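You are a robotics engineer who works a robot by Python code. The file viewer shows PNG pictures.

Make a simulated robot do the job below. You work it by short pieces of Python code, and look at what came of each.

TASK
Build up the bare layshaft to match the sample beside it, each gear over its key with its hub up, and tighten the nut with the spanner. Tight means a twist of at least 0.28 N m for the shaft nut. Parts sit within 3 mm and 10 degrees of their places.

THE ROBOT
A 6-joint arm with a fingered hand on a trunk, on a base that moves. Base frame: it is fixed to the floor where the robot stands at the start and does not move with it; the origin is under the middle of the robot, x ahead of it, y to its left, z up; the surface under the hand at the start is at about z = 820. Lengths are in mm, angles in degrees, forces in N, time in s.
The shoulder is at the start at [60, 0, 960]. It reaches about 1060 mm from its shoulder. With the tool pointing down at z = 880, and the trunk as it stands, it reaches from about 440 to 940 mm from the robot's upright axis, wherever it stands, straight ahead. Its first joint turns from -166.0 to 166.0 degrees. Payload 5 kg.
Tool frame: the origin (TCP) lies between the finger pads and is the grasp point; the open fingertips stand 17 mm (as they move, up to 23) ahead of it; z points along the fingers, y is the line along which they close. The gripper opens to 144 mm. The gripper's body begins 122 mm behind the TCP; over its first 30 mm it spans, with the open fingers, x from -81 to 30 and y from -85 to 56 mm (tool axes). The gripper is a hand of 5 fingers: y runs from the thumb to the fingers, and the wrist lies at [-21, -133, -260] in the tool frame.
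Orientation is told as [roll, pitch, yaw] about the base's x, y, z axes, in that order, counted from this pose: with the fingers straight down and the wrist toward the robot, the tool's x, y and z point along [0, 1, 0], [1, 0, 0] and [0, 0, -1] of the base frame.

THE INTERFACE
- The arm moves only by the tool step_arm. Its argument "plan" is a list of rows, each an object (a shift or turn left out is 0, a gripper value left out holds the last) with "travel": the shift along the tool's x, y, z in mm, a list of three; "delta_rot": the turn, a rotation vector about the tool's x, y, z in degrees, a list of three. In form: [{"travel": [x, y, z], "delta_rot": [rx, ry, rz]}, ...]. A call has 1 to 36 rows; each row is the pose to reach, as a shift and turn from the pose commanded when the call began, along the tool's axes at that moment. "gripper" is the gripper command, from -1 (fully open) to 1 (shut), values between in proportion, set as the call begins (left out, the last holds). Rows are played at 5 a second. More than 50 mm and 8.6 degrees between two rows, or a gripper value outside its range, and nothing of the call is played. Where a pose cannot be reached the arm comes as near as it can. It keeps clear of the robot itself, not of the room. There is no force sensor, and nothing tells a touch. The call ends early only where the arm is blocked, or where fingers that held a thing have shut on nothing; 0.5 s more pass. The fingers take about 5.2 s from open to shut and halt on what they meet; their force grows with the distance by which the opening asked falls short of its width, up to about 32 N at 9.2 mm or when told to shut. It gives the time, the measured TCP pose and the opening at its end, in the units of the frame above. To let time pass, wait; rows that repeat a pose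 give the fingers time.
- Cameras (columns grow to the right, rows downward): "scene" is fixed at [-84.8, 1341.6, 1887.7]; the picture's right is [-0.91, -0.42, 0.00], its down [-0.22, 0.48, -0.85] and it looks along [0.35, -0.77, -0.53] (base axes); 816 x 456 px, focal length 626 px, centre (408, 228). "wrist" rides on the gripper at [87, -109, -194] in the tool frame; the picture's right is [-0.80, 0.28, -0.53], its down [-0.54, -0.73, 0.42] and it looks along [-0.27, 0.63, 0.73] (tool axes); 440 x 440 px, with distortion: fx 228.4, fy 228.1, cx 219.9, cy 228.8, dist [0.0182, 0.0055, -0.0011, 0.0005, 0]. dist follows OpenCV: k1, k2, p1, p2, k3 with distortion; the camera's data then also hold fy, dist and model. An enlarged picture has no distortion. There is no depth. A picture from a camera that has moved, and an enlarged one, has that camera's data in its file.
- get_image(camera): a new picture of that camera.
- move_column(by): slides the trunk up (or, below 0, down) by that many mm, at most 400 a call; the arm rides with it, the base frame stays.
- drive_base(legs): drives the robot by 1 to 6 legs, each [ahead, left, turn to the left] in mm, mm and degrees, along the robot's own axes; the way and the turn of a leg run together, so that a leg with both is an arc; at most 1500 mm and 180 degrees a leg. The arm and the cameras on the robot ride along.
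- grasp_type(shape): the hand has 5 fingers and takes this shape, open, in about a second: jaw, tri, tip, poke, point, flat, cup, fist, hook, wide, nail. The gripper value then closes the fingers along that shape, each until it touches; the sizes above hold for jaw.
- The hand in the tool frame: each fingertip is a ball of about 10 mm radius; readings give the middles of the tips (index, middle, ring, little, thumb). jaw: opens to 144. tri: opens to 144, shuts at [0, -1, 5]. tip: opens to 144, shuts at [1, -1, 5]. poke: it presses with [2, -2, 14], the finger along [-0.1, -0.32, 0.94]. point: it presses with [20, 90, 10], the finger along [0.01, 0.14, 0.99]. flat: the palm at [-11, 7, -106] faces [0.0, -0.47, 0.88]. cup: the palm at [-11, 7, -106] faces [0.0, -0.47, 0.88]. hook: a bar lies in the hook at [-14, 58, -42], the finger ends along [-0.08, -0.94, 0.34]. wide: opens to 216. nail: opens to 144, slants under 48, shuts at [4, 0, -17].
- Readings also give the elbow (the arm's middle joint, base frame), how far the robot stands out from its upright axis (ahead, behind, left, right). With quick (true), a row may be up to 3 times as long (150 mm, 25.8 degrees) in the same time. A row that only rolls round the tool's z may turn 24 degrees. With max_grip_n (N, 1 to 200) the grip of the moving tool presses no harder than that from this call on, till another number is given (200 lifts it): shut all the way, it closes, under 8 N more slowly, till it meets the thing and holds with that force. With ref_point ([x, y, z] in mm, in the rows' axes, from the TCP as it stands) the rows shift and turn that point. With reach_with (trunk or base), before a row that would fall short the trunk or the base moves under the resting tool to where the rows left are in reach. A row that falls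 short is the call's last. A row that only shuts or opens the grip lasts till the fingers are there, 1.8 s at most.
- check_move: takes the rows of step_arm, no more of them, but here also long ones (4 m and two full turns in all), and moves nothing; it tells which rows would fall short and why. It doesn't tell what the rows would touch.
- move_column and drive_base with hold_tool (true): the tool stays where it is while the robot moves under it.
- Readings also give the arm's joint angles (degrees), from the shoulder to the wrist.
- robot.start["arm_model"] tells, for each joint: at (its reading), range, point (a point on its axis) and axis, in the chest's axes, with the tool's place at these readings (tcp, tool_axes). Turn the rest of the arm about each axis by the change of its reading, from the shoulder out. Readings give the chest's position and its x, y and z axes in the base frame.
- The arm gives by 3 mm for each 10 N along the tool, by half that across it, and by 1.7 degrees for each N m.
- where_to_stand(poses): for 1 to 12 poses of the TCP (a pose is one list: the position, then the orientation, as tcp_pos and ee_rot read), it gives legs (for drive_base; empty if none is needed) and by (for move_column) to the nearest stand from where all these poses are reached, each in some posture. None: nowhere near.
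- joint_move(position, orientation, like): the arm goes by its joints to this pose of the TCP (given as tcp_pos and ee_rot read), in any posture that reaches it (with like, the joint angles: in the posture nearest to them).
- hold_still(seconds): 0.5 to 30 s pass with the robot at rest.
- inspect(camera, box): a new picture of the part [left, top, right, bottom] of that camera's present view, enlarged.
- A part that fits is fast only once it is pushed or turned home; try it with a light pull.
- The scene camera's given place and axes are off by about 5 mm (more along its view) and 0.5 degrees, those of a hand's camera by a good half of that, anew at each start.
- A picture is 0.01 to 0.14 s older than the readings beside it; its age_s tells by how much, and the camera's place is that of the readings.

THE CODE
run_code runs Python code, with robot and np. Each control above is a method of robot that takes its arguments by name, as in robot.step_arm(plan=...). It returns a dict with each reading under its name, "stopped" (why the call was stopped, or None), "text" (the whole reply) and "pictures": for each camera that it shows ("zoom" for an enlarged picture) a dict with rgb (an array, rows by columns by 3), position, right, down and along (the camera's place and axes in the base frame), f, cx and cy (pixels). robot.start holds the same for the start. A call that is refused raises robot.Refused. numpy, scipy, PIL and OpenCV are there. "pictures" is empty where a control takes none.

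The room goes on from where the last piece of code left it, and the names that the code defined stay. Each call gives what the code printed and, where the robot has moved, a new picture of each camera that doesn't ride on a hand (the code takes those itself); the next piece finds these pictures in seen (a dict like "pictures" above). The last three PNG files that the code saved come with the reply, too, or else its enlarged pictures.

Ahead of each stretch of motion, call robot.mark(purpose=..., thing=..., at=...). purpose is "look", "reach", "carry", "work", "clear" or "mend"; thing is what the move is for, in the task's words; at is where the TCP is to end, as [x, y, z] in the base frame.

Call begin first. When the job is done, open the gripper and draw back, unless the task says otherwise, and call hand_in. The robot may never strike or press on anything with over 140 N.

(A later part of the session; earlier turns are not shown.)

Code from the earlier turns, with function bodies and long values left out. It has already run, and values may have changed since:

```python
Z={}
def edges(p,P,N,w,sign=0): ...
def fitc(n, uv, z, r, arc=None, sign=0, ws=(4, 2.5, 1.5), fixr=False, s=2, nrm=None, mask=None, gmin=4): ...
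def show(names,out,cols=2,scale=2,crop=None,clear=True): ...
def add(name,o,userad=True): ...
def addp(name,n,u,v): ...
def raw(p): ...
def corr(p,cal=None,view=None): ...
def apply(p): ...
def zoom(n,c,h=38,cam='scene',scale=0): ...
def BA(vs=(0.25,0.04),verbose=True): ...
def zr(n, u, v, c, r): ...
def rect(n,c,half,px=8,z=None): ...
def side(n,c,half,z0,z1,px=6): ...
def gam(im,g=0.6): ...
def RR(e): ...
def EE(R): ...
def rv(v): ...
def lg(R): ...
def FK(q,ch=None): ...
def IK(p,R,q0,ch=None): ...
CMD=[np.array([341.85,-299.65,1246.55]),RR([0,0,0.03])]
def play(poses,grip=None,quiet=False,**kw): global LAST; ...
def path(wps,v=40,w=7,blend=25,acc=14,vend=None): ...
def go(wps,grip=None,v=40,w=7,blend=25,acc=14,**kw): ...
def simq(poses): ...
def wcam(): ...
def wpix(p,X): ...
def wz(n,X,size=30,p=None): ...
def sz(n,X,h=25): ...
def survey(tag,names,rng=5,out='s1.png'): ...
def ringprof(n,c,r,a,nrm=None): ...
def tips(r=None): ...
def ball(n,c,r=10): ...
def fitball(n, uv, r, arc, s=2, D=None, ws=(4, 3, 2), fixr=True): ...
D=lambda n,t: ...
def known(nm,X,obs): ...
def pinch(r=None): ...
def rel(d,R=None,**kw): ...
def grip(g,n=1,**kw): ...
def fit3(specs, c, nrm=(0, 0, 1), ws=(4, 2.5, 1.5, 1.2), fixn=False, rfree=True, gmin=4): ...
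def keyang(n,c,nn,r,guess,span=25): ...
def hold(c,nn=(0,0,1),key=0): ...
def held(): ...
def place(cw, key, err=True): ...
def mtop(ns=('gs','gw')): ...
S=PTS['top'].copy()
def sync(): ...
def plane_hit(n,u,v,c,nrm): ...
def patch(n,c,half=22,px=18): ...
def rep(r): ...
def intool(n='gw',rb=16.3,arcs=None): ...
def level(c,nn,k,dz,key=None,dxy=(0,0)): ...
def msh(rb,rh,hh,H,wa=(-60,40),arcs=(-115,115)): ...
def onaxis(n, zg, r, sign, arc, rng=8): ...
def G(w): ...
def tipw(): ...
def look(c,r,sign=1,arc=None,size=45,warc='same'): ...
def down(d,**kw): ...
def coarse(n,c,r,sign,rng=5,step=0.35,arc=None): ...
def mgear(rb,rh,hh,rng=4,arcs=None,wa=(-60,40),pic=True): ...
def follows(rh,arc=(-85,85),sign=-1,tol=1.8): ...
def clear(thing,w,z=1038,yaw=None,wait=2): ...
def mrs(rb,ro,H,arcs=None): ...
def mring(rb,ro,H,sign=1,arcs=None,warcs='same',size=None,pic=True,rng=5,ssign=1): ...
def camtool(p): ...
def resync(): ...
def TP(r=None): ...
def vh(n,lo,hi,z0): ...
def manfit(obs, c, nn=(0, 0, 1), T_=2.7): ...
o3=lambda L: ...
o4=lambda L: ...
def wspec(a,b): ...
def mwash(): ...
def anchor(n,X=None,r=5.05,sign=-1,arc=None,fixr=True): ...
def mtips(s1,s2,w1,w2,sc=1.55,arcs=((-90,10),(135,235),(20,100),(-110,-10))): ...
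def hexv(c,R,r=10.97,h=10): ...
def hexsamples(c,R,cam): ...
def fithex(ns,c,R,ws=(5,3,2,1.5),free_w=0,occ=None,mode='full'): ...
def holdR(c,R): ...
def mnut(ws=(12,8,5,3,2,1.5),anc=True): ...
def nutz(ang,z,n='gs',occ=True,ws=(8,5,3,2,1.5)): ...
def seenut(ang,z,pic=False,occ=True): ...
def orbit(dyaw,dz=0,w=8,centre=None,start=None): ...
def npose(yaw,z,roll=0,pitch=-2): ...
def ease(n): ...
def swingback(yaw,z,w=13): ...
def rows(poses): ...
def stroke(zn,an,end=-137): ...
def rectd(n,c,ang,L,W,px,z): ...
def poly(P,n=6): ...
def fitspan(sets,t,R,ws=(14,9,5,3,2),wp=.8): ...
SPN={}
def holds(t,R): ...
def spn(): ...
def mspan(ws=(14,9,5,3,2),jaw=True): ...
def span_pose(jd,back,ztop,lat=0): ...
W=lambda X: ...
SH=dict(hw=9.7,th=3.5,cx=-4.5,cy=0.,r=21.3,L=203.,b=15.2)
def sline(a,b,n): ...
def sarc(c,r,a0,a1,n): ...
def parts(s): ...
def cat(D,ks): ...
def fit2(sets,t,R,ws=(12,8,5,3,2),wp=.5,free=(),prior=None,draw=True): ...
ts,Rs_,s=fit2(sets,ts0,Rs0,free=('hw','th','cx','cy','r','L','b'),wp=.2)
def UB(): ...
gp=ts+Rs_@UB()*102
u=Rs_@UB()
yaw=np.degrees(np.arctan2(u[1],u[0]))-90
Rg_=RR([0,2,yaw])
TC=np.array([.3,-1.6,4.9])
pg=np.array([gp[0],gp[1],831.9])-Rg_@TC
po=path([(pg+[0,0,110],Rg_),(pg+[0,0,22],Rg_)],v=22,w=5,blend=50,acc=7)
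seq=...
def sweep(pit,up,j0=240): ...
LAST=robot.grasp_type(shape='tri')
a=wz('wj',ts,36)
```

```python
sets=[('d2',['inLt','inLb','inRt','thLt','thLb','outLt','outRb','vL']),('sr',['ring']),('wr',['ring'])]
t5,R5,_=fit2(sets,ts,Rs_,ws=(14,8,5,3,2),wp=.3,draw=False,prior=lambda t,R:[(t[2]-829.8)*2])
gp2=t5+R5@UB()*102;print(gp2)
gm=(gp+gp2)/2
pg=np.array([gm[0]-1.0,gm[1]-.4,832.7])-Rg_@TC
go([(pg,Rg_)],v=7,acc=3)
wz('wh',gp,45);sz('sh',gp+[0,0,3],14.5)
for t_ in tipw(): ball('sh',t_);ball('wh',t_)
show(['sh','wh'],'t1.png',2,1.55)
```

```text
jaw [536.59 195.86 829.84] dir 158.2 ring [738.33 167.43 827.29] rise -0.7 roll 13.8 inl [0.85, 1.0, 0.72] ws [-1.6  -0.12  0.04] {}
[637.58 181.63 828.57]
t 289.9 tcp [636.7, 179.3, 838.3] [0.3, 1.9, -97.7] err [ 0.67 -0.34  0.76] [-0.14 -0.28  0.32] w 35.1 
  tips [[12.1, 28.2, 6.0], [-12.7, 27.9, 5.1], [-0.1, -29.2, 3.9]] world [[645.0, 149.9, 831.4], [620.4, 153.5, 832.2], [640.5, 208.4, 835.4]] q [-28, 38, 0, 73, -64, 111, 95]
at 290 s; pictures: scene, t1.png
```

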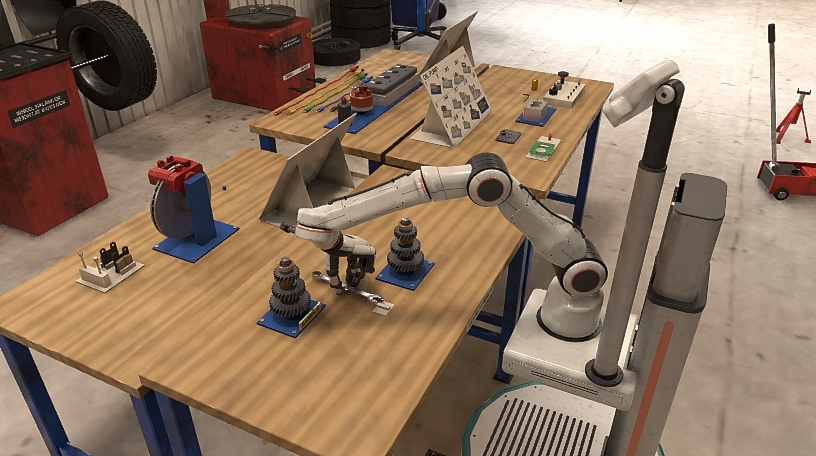

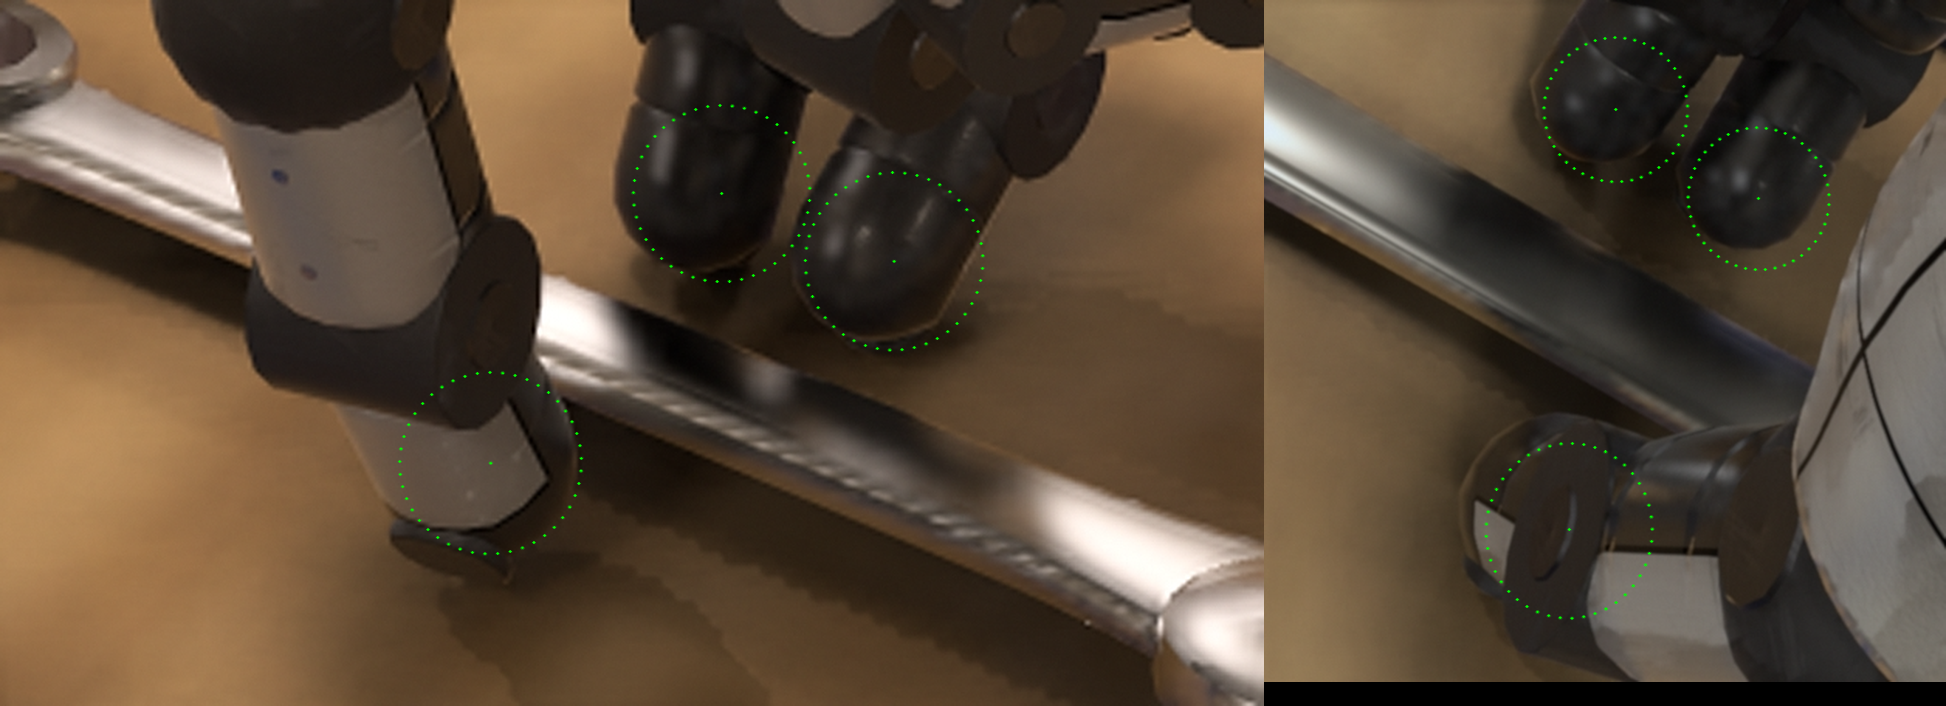

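```python
play([(CMD[0]+[0,.4,-1.0],CMD[1])]*7,1.0,max_grip_n=20)
SJ=['inLt','inLb','inRt','thLt','thLb','outLt','outRb','vL']
def msp(t,R,ws=(14,9,5,3,2),sj=None,prior=None,wp=.6,extra=True):
    rg=t+R@(UB()*SH['L']+[0,0,6]);g=t+R@UB()*102
    sz('sj',t,14.5);sz('sr',rg,14.5);wz('wr',rg,36);wz('wh',g,45);sz('sh',g+[0,0,3],14.5)
    o=fit2([('sj',sj or SJ),('sr',['ring']),('wr',['ring'])],t,R,ws=ws,wp=wp,prior=prior)
    Z['sh']['rgb']=gam(Z['sh']['rgb'],.7)
    show(['sj','wr','sh','wh'],'t1.png',2,1.4);return o[:2]
t6,R6=msp(t5,R5)
```

```text
t 291.8 tcp [637.9, 179.9, 839.5] [0.4, 1.9, -97.6] err [ 1.87 -0.14  2.96] [-0.15 -0.38  0.42] w 13.8 
  tips [[12.3, 15.3, 5.0], [-13.1, 16.8, 3.7], [0.6, -17.2, 3.7]] world [[648.1, 163.3, 834.1], [622.7, 165.1, 835.2], [640.8, 197.0, 836.4]] q [-28, 38, 0, 72, -64, 111, 95]
jaw [534.82 196.91 831.28] dir 158.2 ring [736.7  169.34 830.32] rise -0.3 roll 9.9 inl [0.41, 0.47, 0.42] ws [-0.05 -0.41  0.41] {}
at 292 s; pictures: scene, t1.png
```

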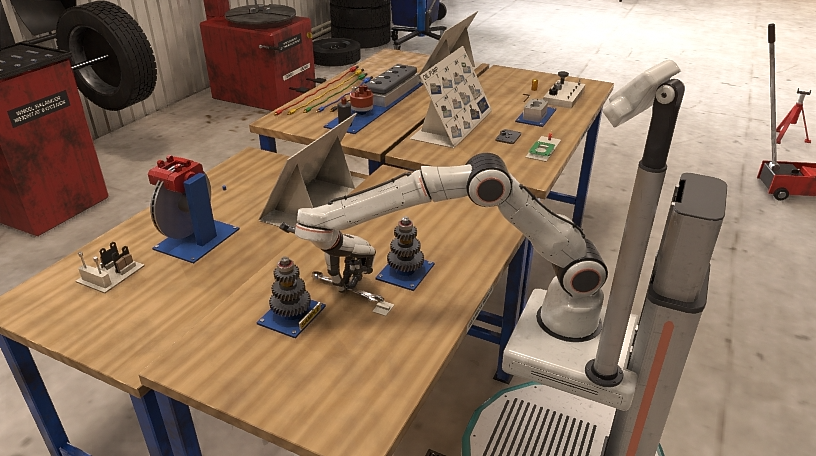

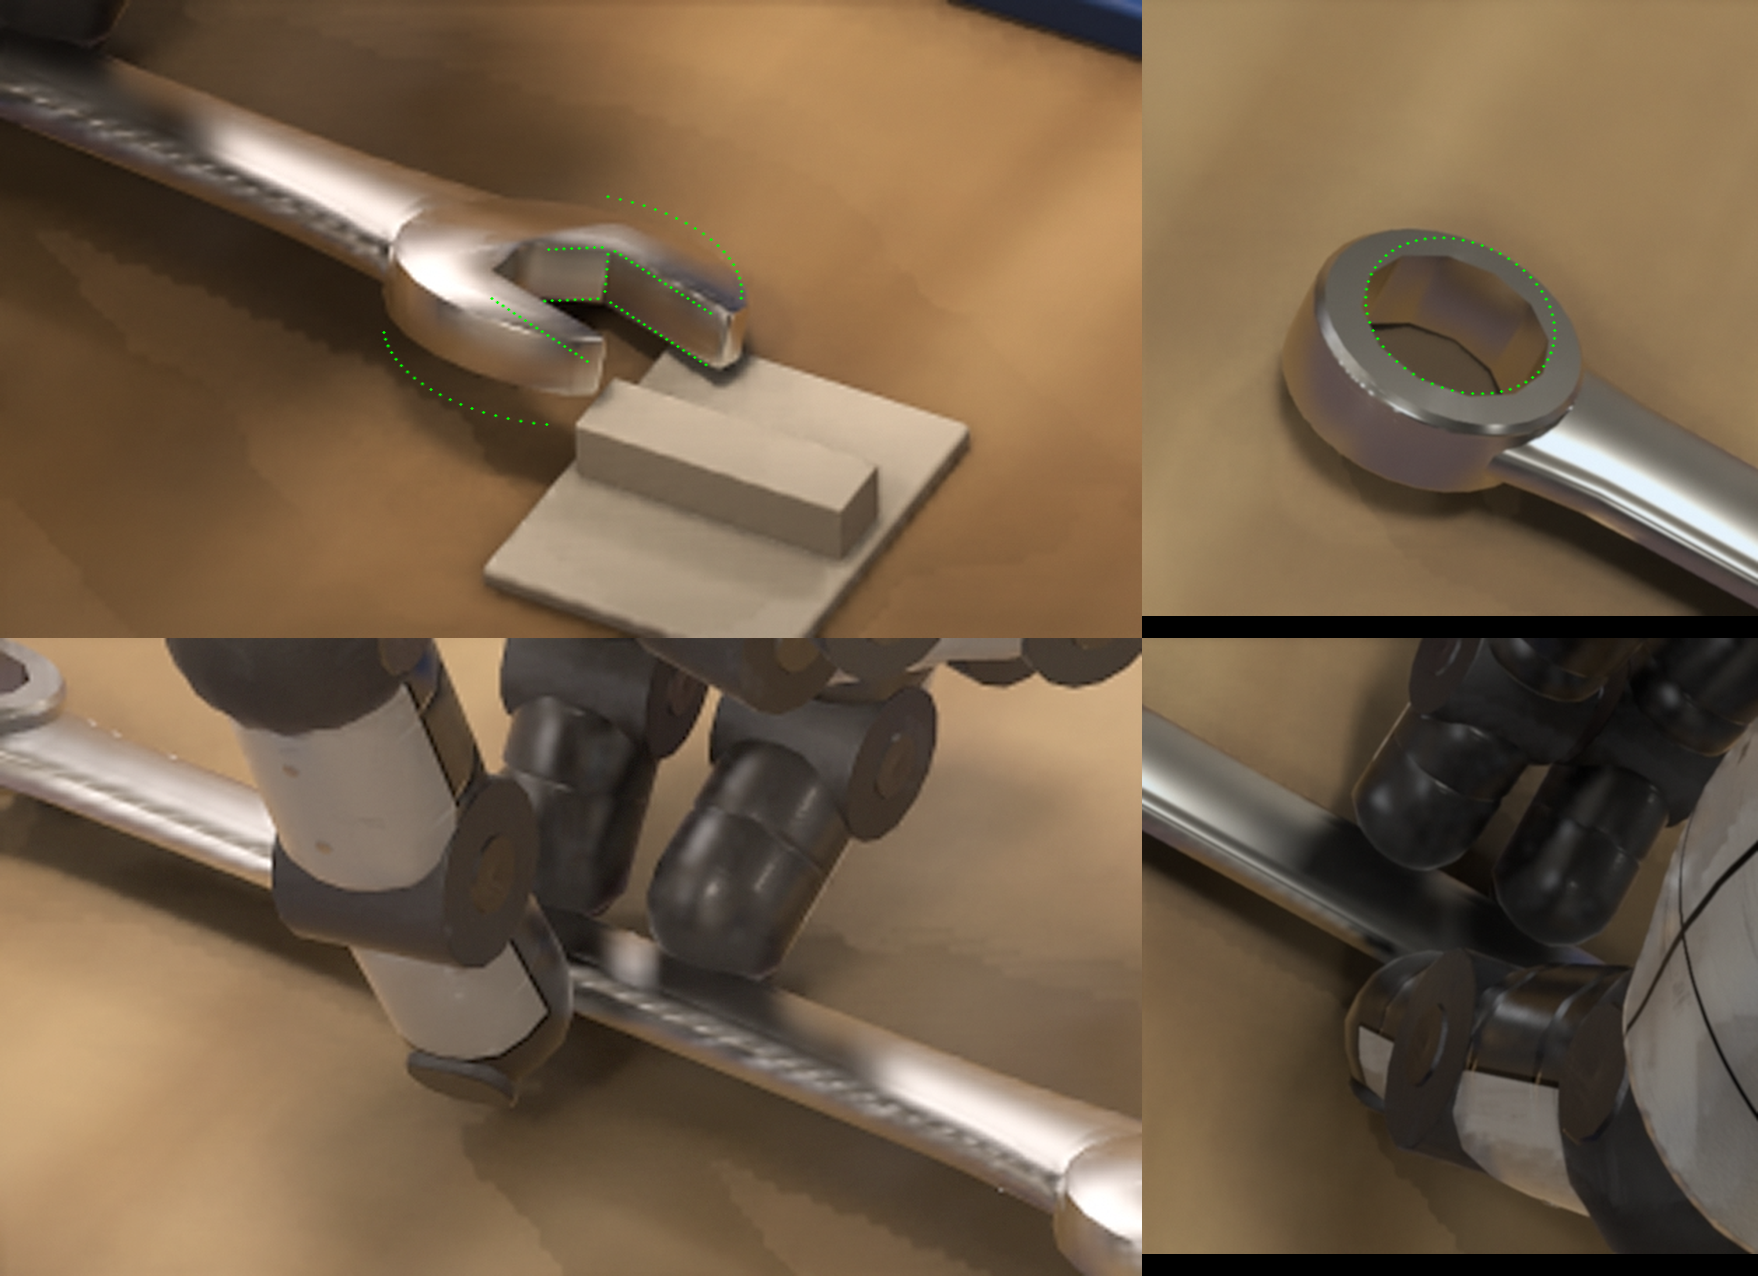

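```python
u=R5@UB();Rr=rv(u*8)@R5
t6,R6=msp(t5+[-1,0,2],Rr)
g=t6+R6@UB()*102;u=R6@UB();v=np.cross(R6[:,2],u)
for lab,pp in(('cmd',CMD[0]),('read',np.array(LAST['tcp_pos']))):
    T=np.array(LAST['fingertips'])[[0,1,4]]@CMD[1].T+pp;print(lab,(T-g)@np.c_[u,v,R6[:,2]])
```

```text
jaw [535.93 194.18 830.69] dir 159.3 ring [738.01 168.2  828.62] rise -0.6 roll 19.8 inl [0.82, 0.88, 0.27] ws [-0.61 -0.94  0.54] {}
cmd [[ 11.19 -15.06   6.97]
 [-14.24 -15.88   8.32]
 [ -0.13  16.38  -1.86]]
read [[ 13.04 -13.95   9.74]
 [-12.39 -14.78  11.09]
 [  1.71  17.49   0.9 ]]
at 292 s; pictures: t1.png
```

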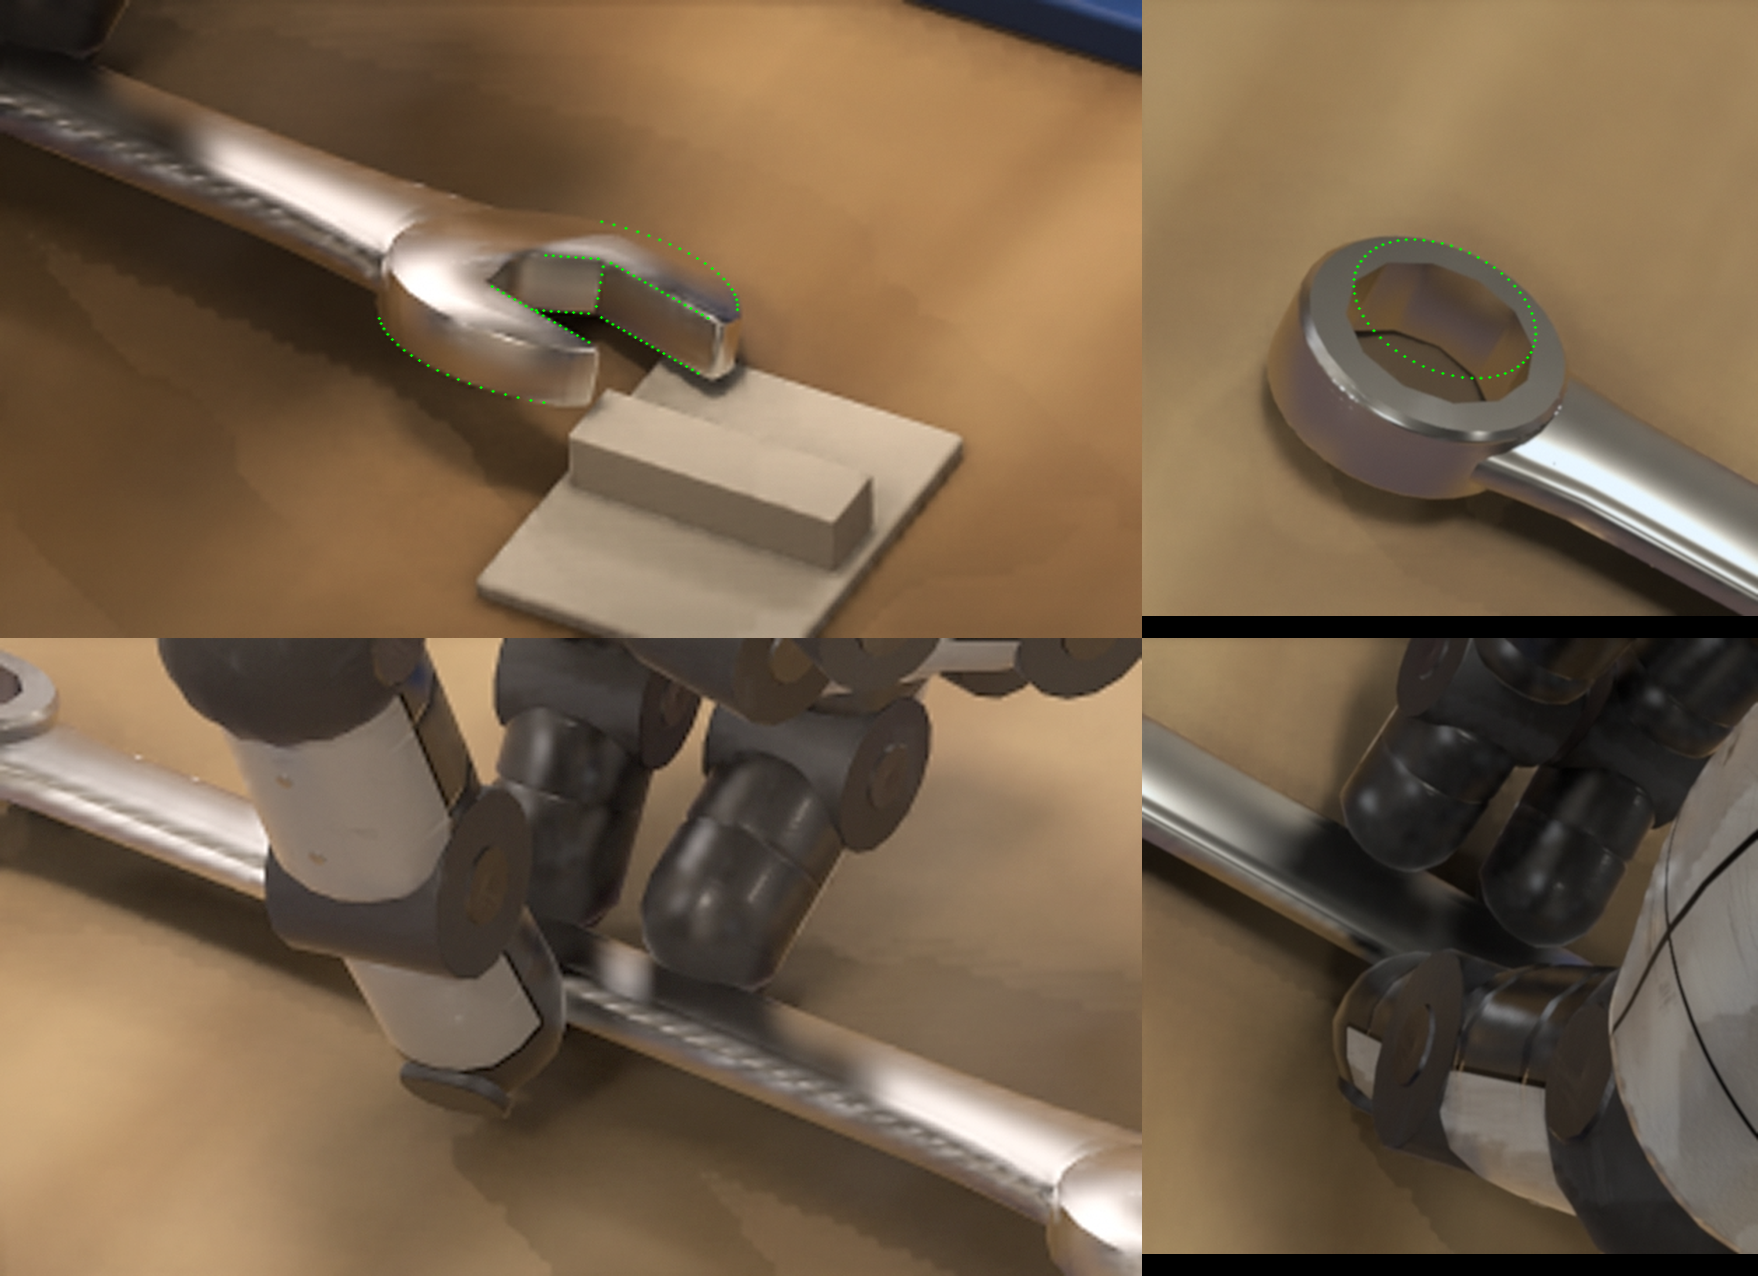

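```python
go([(CMD[0]+[0,0,12],CMD[1])],v=2.5,acc=1)
t7,R7=msp(t6+[0,0,9],rv(R6@UB()*2)@R6)
```

```text
t 293.7 tcp [637.9, 180.3, 847.4] [0.3, 1.9, -97.7] err [ 1.87  0.26 -1.14] [-0.14 -0.28  0.32] w 9.9 
  tips [[11.6, 10.4, 4.2], [-12.7, 11.2, 3.8], [1.4, -6.7, 1.8]] world [[648.0, 168.6, 842.9], [623.9, 171.0, 843.2], [640.2, 186.8, 845.8]] q [-28, 38, 0, 72, -65, 112, 94]
jaw [534.33 195.55 840.57] dir 159.3 ring [736.49 170.12 839.2 ] rise -0.4 roll 18.4 inl [0.38, 0.08, 0.38] ws [ 0.15  0.4  -0.34] {}
at 294 s; pictures: scene, t1.png
```

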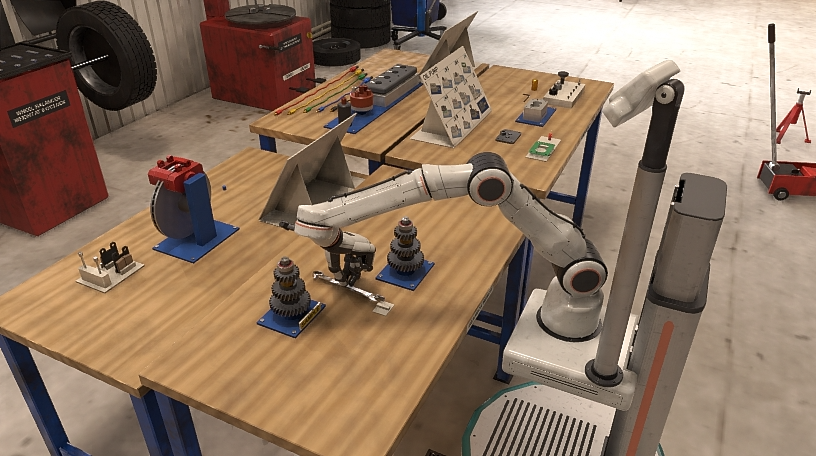

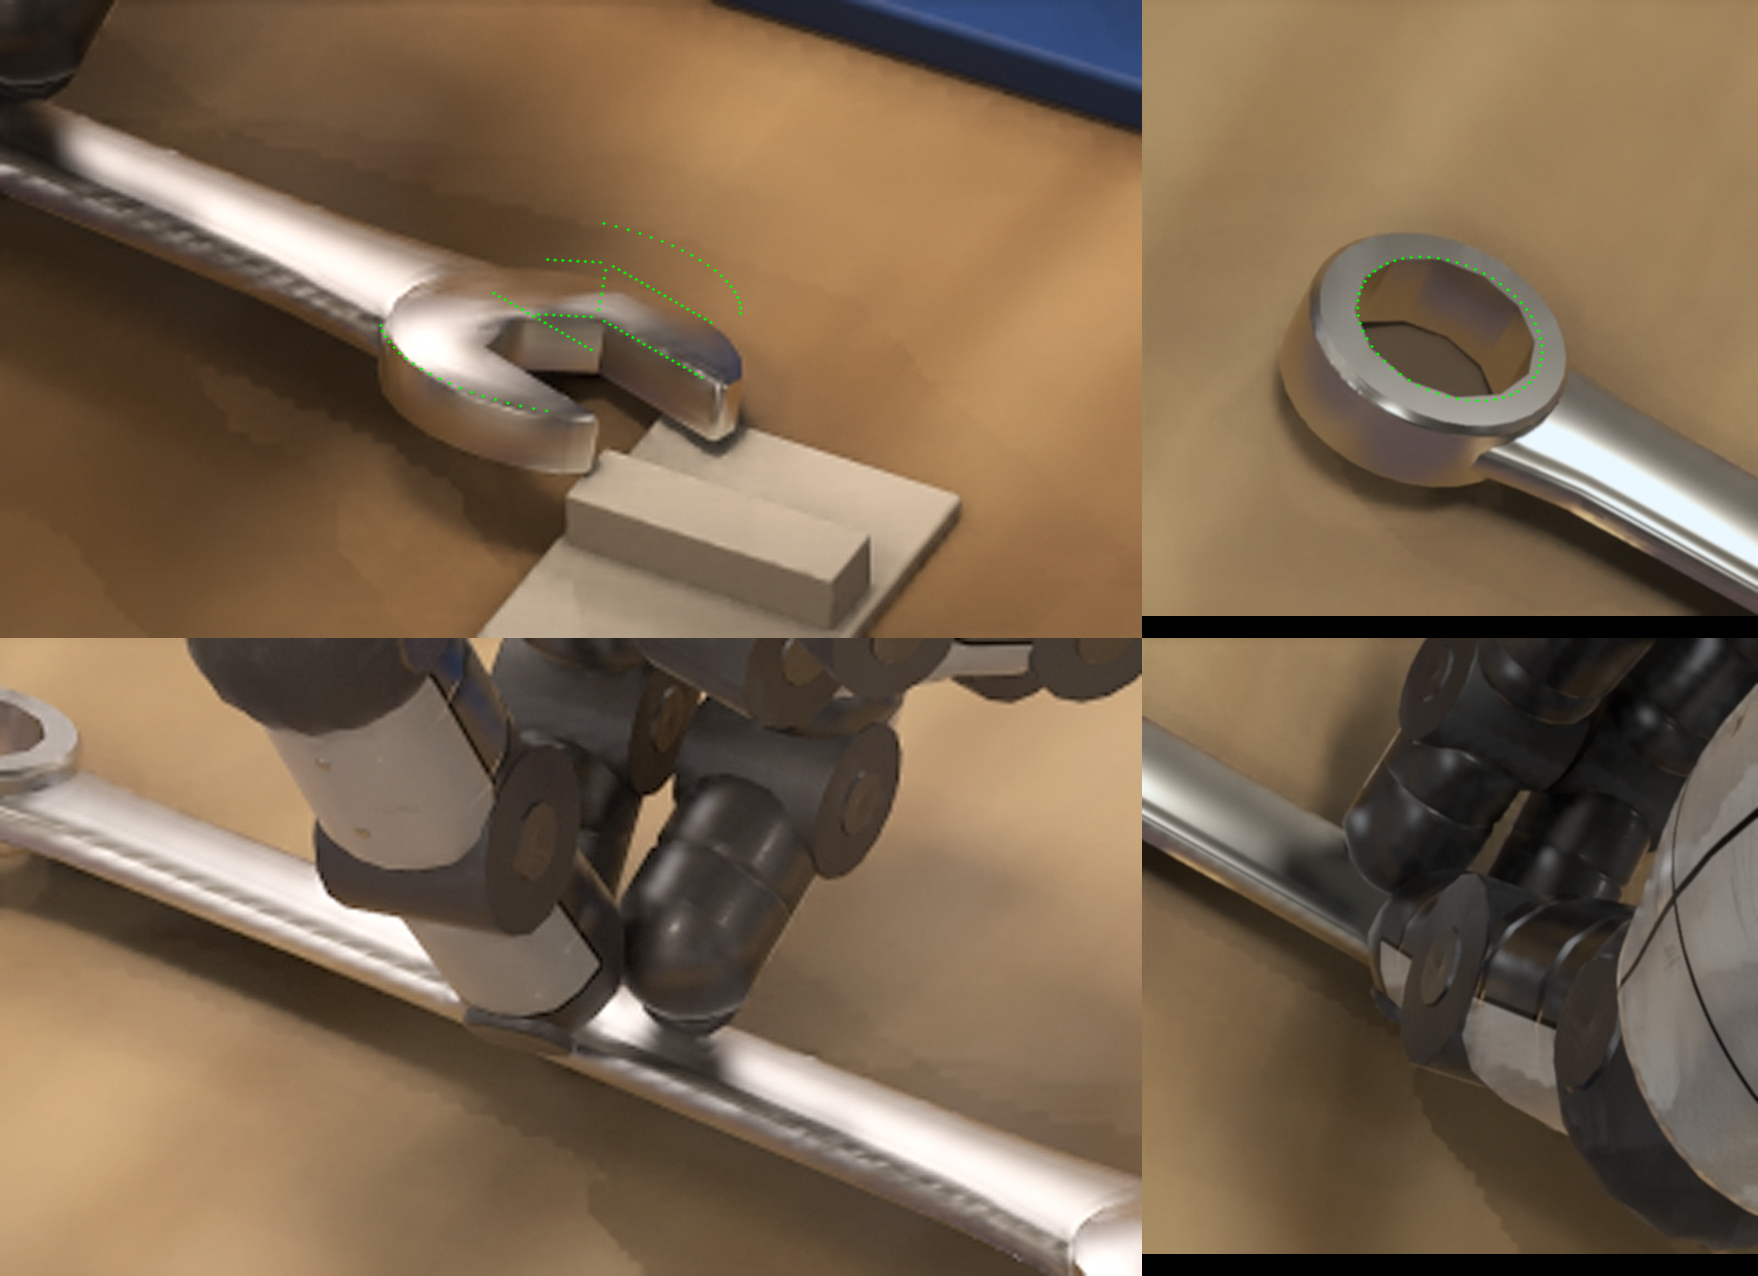

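```python
t7,R7=msp((t5+t6)/2,rv(R5@UB()*3)@R5)
g=t7+R7@UB()*102;u=R7@UB();v=np.cross(R7[:,2],u);print(g)
print((tipw()-g)@np.c_[u,v,R7[:,2]])
```

```text
jaw [535.34 193.01 830.14] dir 158.7 ring [737.22 165.49 828.36] rise -0.5 roll 17.8 inl [0.79, 1.0, 0.98] ws [-0.26 -0.33  0.19] {}
[636.4  179.23 829.25]
[[ 10.94  -4.57  17.04]
 [-13.36  -5.19  17.4 ]
 [  0.8   12.56  14.6 ]]
at 294 s; pictures: t1.png
```

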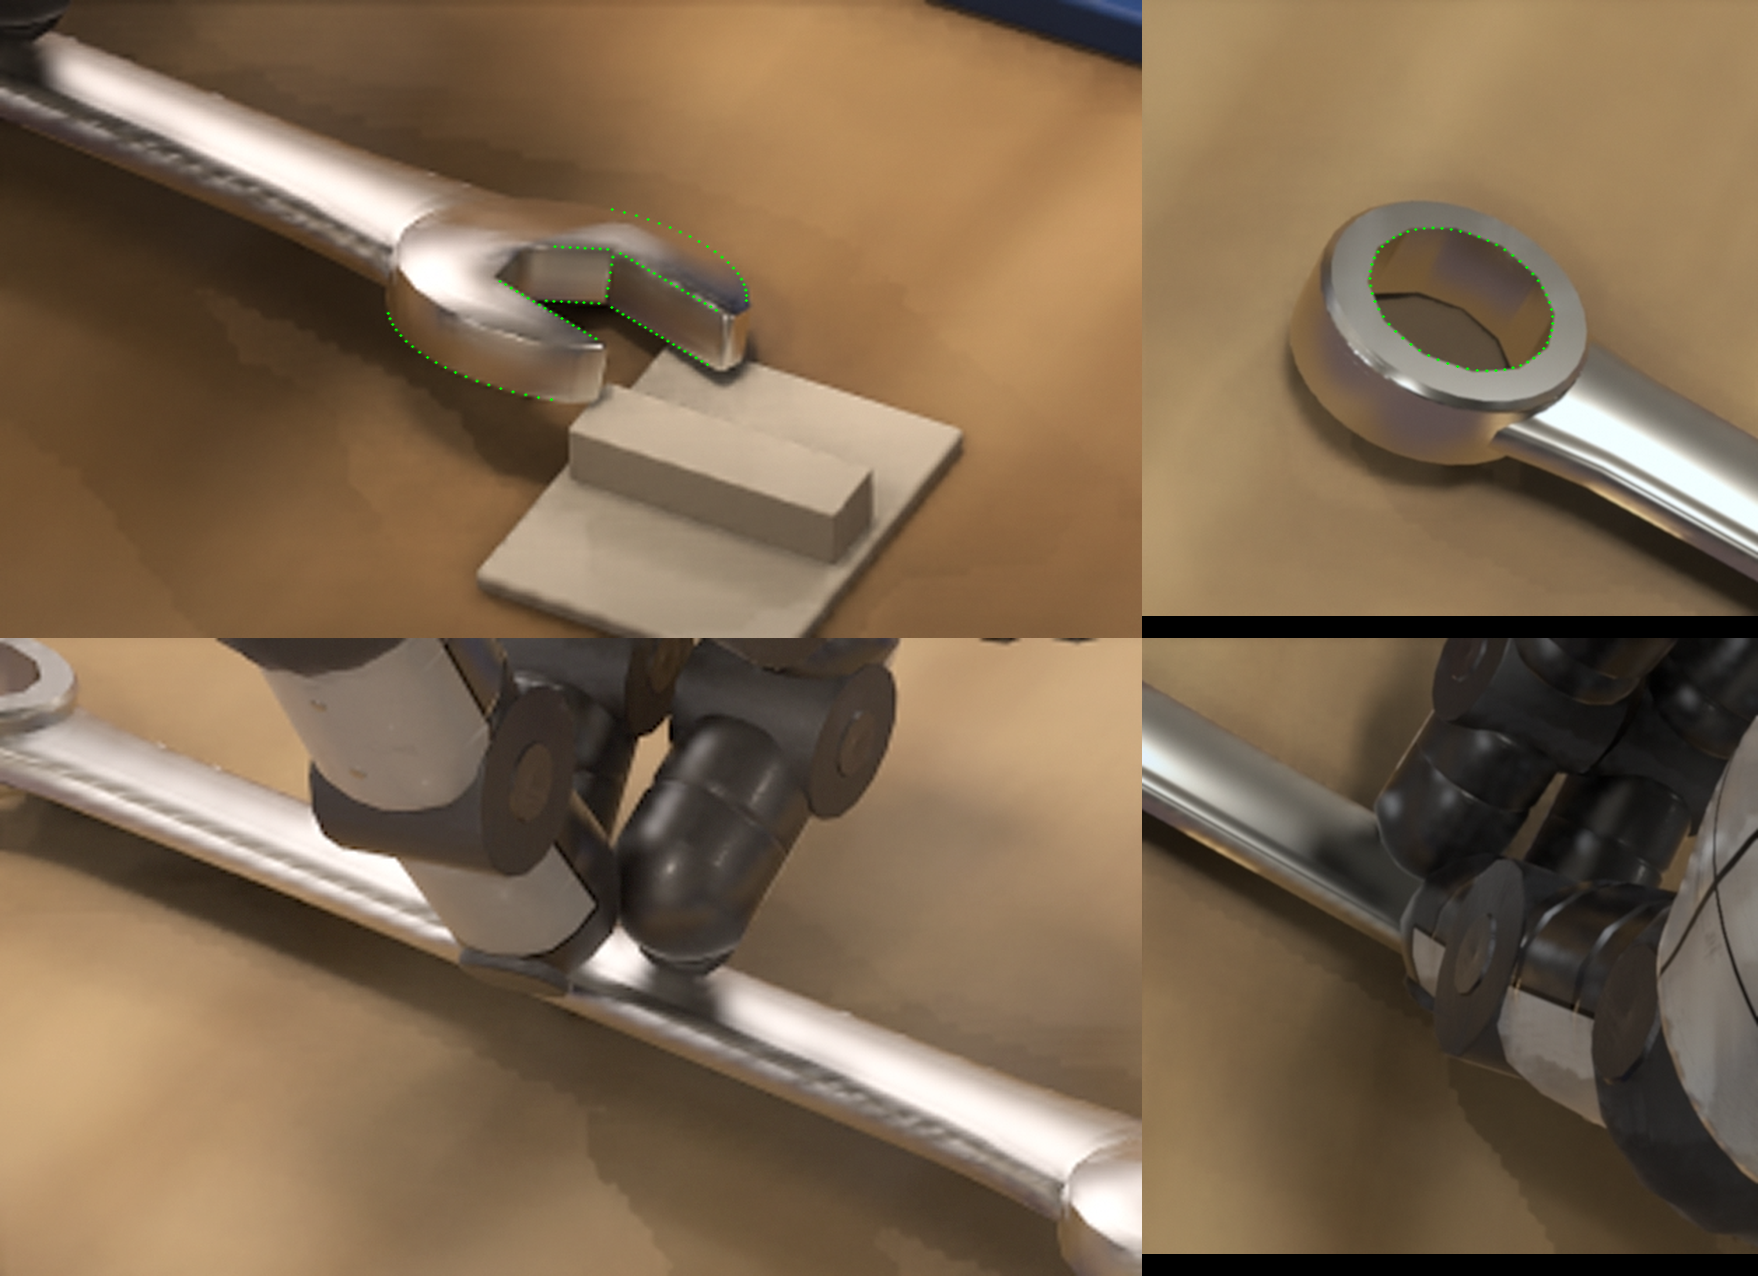

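```python
yaw=np.degrees(np.arctan2(u[1],u[0]))-90
Rg_=RR([0,11,yaw]);hv=np.cross([0,0,1],u)
mid=np.array([0,-.8,4.65]);fc=np.array([0,16.7,5.3])
pg=g-1.3*hv-1.0*u-Rg_@mid;pg[2]=831.5-(Rg_@fc)[2];print(pg,pg+Rg_@fc,pg+Rg_@[0,-18.3,4])
robot.mark(purpose='mend',thing='spanner',at=[float(v) for v in pg])
p0,R0_=CMD[0].copy(),CMD[1].copy();dr=lg(Rg_@R0_.T);pa=pg+[0,0,10.5]
poses=[(p0+(pa-p0)*s,rv(dr*s)@R0_) for s in (.1,.3,.55,.8,.95)]+[(pg+[0,0,h],Rg_) for h in (9,6,3,1.3)]
play(poses,G(27))
play([(pg+[0,0,h],Rg_) for h in (1,.6,.2,0,0,0,0)],1.0,max_grip_n=7)
t8,R8=msp(t7,R7)
def rel_tips(t,R,pp=None):
    g=t+R@UB()*102;u=R@UB();v=np.cross(R[:,2],u);print('tips in handle axes',((tipw()-g)@np.c_[u,v,R[:,2]]).round(1).tolist())
rel_tips(t8,R8)
```

```text
[635.01 176.42 839.89] [632.93 161.18 831.5 ] [637.54 194.98 839.45]
t 296.2 tcp [636.9, 175.6, 842.2] [0.2, 10.9, -97.6] err [ 1.89 -0.82  1.01] [-0.13 -0.18  0.13] w 26.3 
  tips [[12.3, 22.3, 6.6], [-13.2, 24.2, 5.2], [-0.2, -24.9, 4.5]] world [[646.4, 153.5, 831.5], [620.8, 154.8, 832.5], [640.1, 200.7, 842.5]] q [-25, 33, 0, 79, -53, 101, 97]
t 298.4 tcp [635.5, 177.5, 839.6] [0.3, 10.9, -97.5] err [ 0.49  1.08 -0.29] [-0.14 -0.28  0.21] w 13.5 
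  tips [[12.6, 15.2, 6.0], [-11.6, 17.6, 6.3], [0.4, -18.6, 3.5]] world [[646.2, 162.2, 830.9], [621.9, 163.1, 830.0], [638.4, 196.2, 839.7]] q [-25, 33, 0, 79, -53, 100, 97]
jaw [534.92 194.74 831.18] dir 158.8 ring [736.83 167.49 829.13] rise -0.6 roll 17.8 inl [0.84, 1.0, 1.0] ws [ 0.33  0.48 -0.24] {}
tips in handle axes [[12.2, -17.3, 6.7], [-12.0, -19.8, 6.4], [-0.0, 16.5, 5.0]]
at 298 s; pictures: scene, t1.png
```

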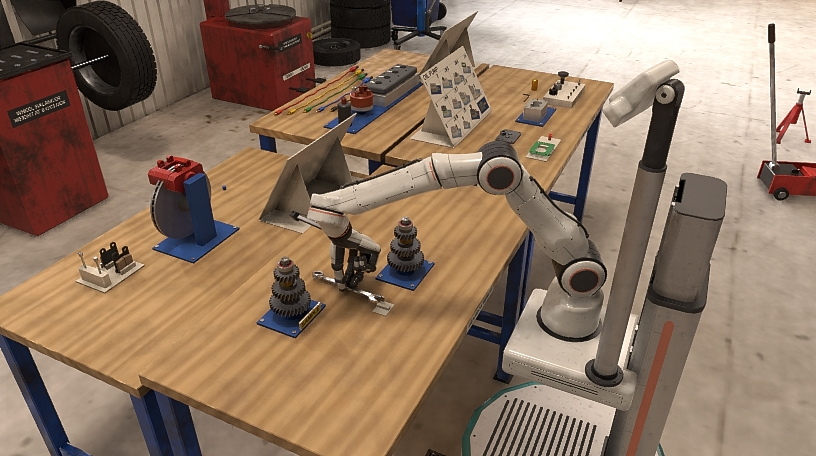

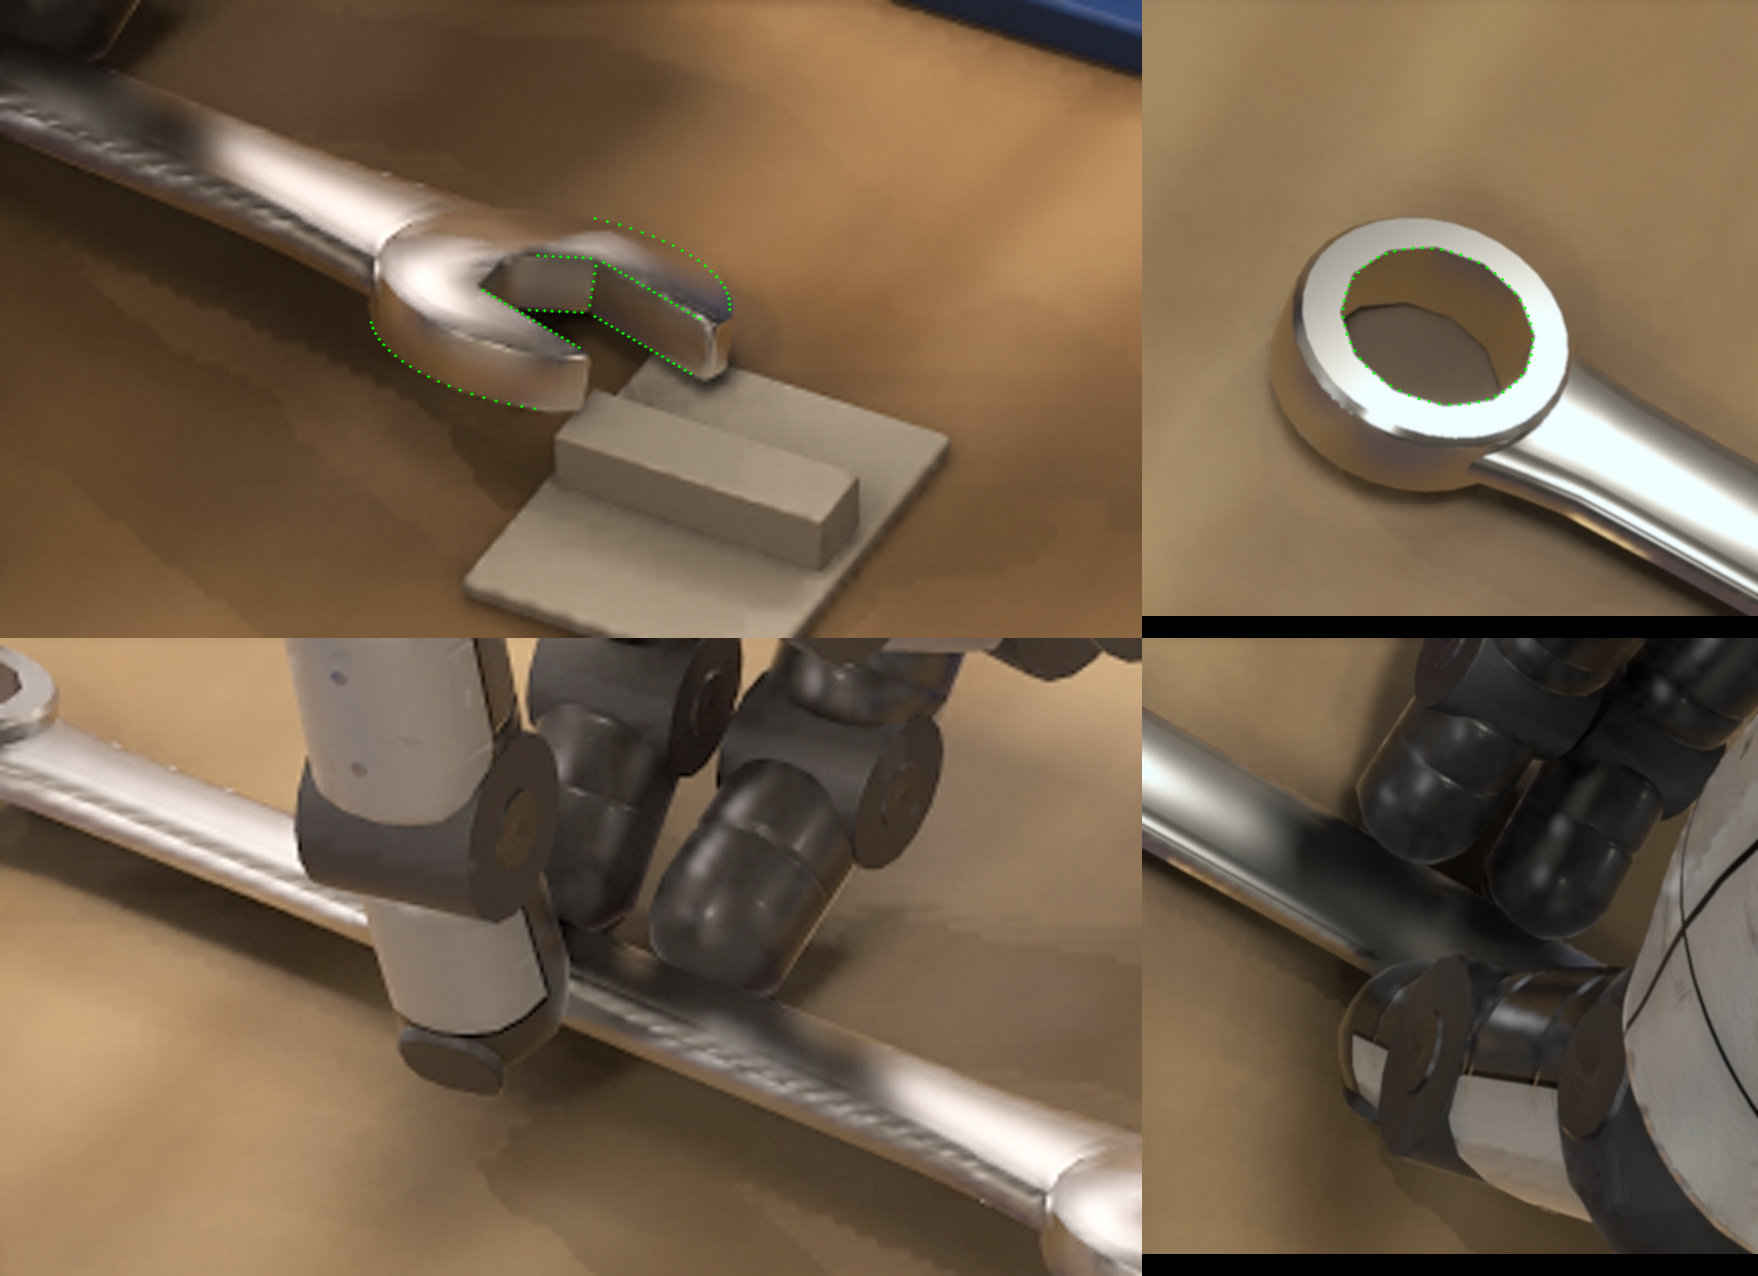

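```python
tA=(t7+t8)/2;RA=R8
def hold2(t,R): SPN.update(t=CMD[1].T@(t-CMD[0]),R=CMD[1].T@R)
def hand(t,R):
    Rh=R@SPN['R'].T;return t-Rh@SPN['t'],Rh
def spR(jd,rise=0,roll=0):
    R=rv([0,0,jd]);u=R@UB();v=np.cross([0,0,1],u);return rv(-v*rise)@rv(u*roll)@R
hold2(tA,RA)
gA=tA+RA@UB()*102;RB=spR(-14.2+180-SH['b'],-1.8,1);gB=np.array([gA[0]-26,gA[1],830.0])
print(gB-RB@UB()*102,gB+RB@UB()*101.7)
dr=lg(RB@RA.T);poses=[]
n=14
for i in range(1,n+1):
    s_=i/n;sm=lambda x:(lambda y:y*y*(3-2*y))(np.clip(x,0,1))
    a=sm(s_/.9);b=sm((s_-.15)/.85)
    R_=rv(dr*a)@RA;g_=gA+(gB-gA)*b+[0,0,2.5*np.sin(np.pi*s_)]
    poses.append(hand(g_-R_@UB()*102,R_))
for p_,R_ in poses[::2]+poses[-1:]:
    c=p_+R_@[87,-109,-194];print(p_,EE(R_),c,np.linalg.norm(c-[711.2,335.35,1000]).round(0))
simq(poses)
```

```text
[511.37 205.24 833.2 ] [708.75 155.3  826.81]
[635.02 176.48 840.47] [ -0.04  10.7  -97.88] [ 731.07  234.95 1051.27] 114.0
[634.65 176.86 841.61] [ -0.29   8.6  -98.69] [ 733.53  241.48 1049.29] 108.0
[631.29 177.5  842.55] [ -0.64   5.17 -99.98] [ 734.9   251.82 1044.61] 98.0
[625.71 178.24 843.05] [  -0.94    1.21 -101.44] [ 734.9   263.17 1037.86] 85.0
[619.36 178.93 843.01] [  -1.13   -2.47 -102.78] [ 733.85  273.14 1030.37] 73.0
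[613.68 179.42 842.46] [  -1.22   -5.07 -103.71] [ 731.95  279.8  1024.18] 64.0
[610.11 179.56 841.51] [  -1.23   -5.82 -103.98] [ 729.47  281.66 1021.56] 61.0
[609.59 179.56 840.97] [  -1.23   -5.82 -103.98] [ 728.95  281.66 1021.01] 60.0
rows 14 end q [-30.  42.   0.  69. -74. 127.  92.] margin 37 max step 3.1
at 298 s; pictures: none, as the robot has not moved
```

```python
robot.mark(purpose='mend',thing='spanner',at=[float(v) for v in poses[-1][0]])
play(poses)
tB=gB-RB@UB()*102
t9,R9=msp(tB,RB);rel_tips(t9,R9)
```

```text
t 301.5 tcp [611.7, 179.5, 842.7] [-1.1, -5.8, -103.6] err [ 2.11 -0.06  1.73] [-0.01 -0.13  0.4 ] w 10.5 
  tips [[12.2, 13.7, 4.6], [-13.3, 17.4, 6.1], [-0.3, -13.6, 3.9]] world [[620.2, 162.9, 839.3], [594.5, 165.3, 838.6], [614.4, 192.4, 837.5]] q [-30, 42, 0, 69, -74, 126, 92]
jaw [512.04 206.51 834.22] dir 151.6 ring [709.22 155.72 826.69] rise -2.1 roll 10.5 inl [0.33, 0.42, 0.47] ws [ 0.09 -0.15  0.24] {}
tips in handle axes [[11.2, -14.2, 10.2], [-14.3, -18.4, 9.5], [-1.4, 12.1, 3.1]]
at 302 s; pictures: scene, t1.png
```

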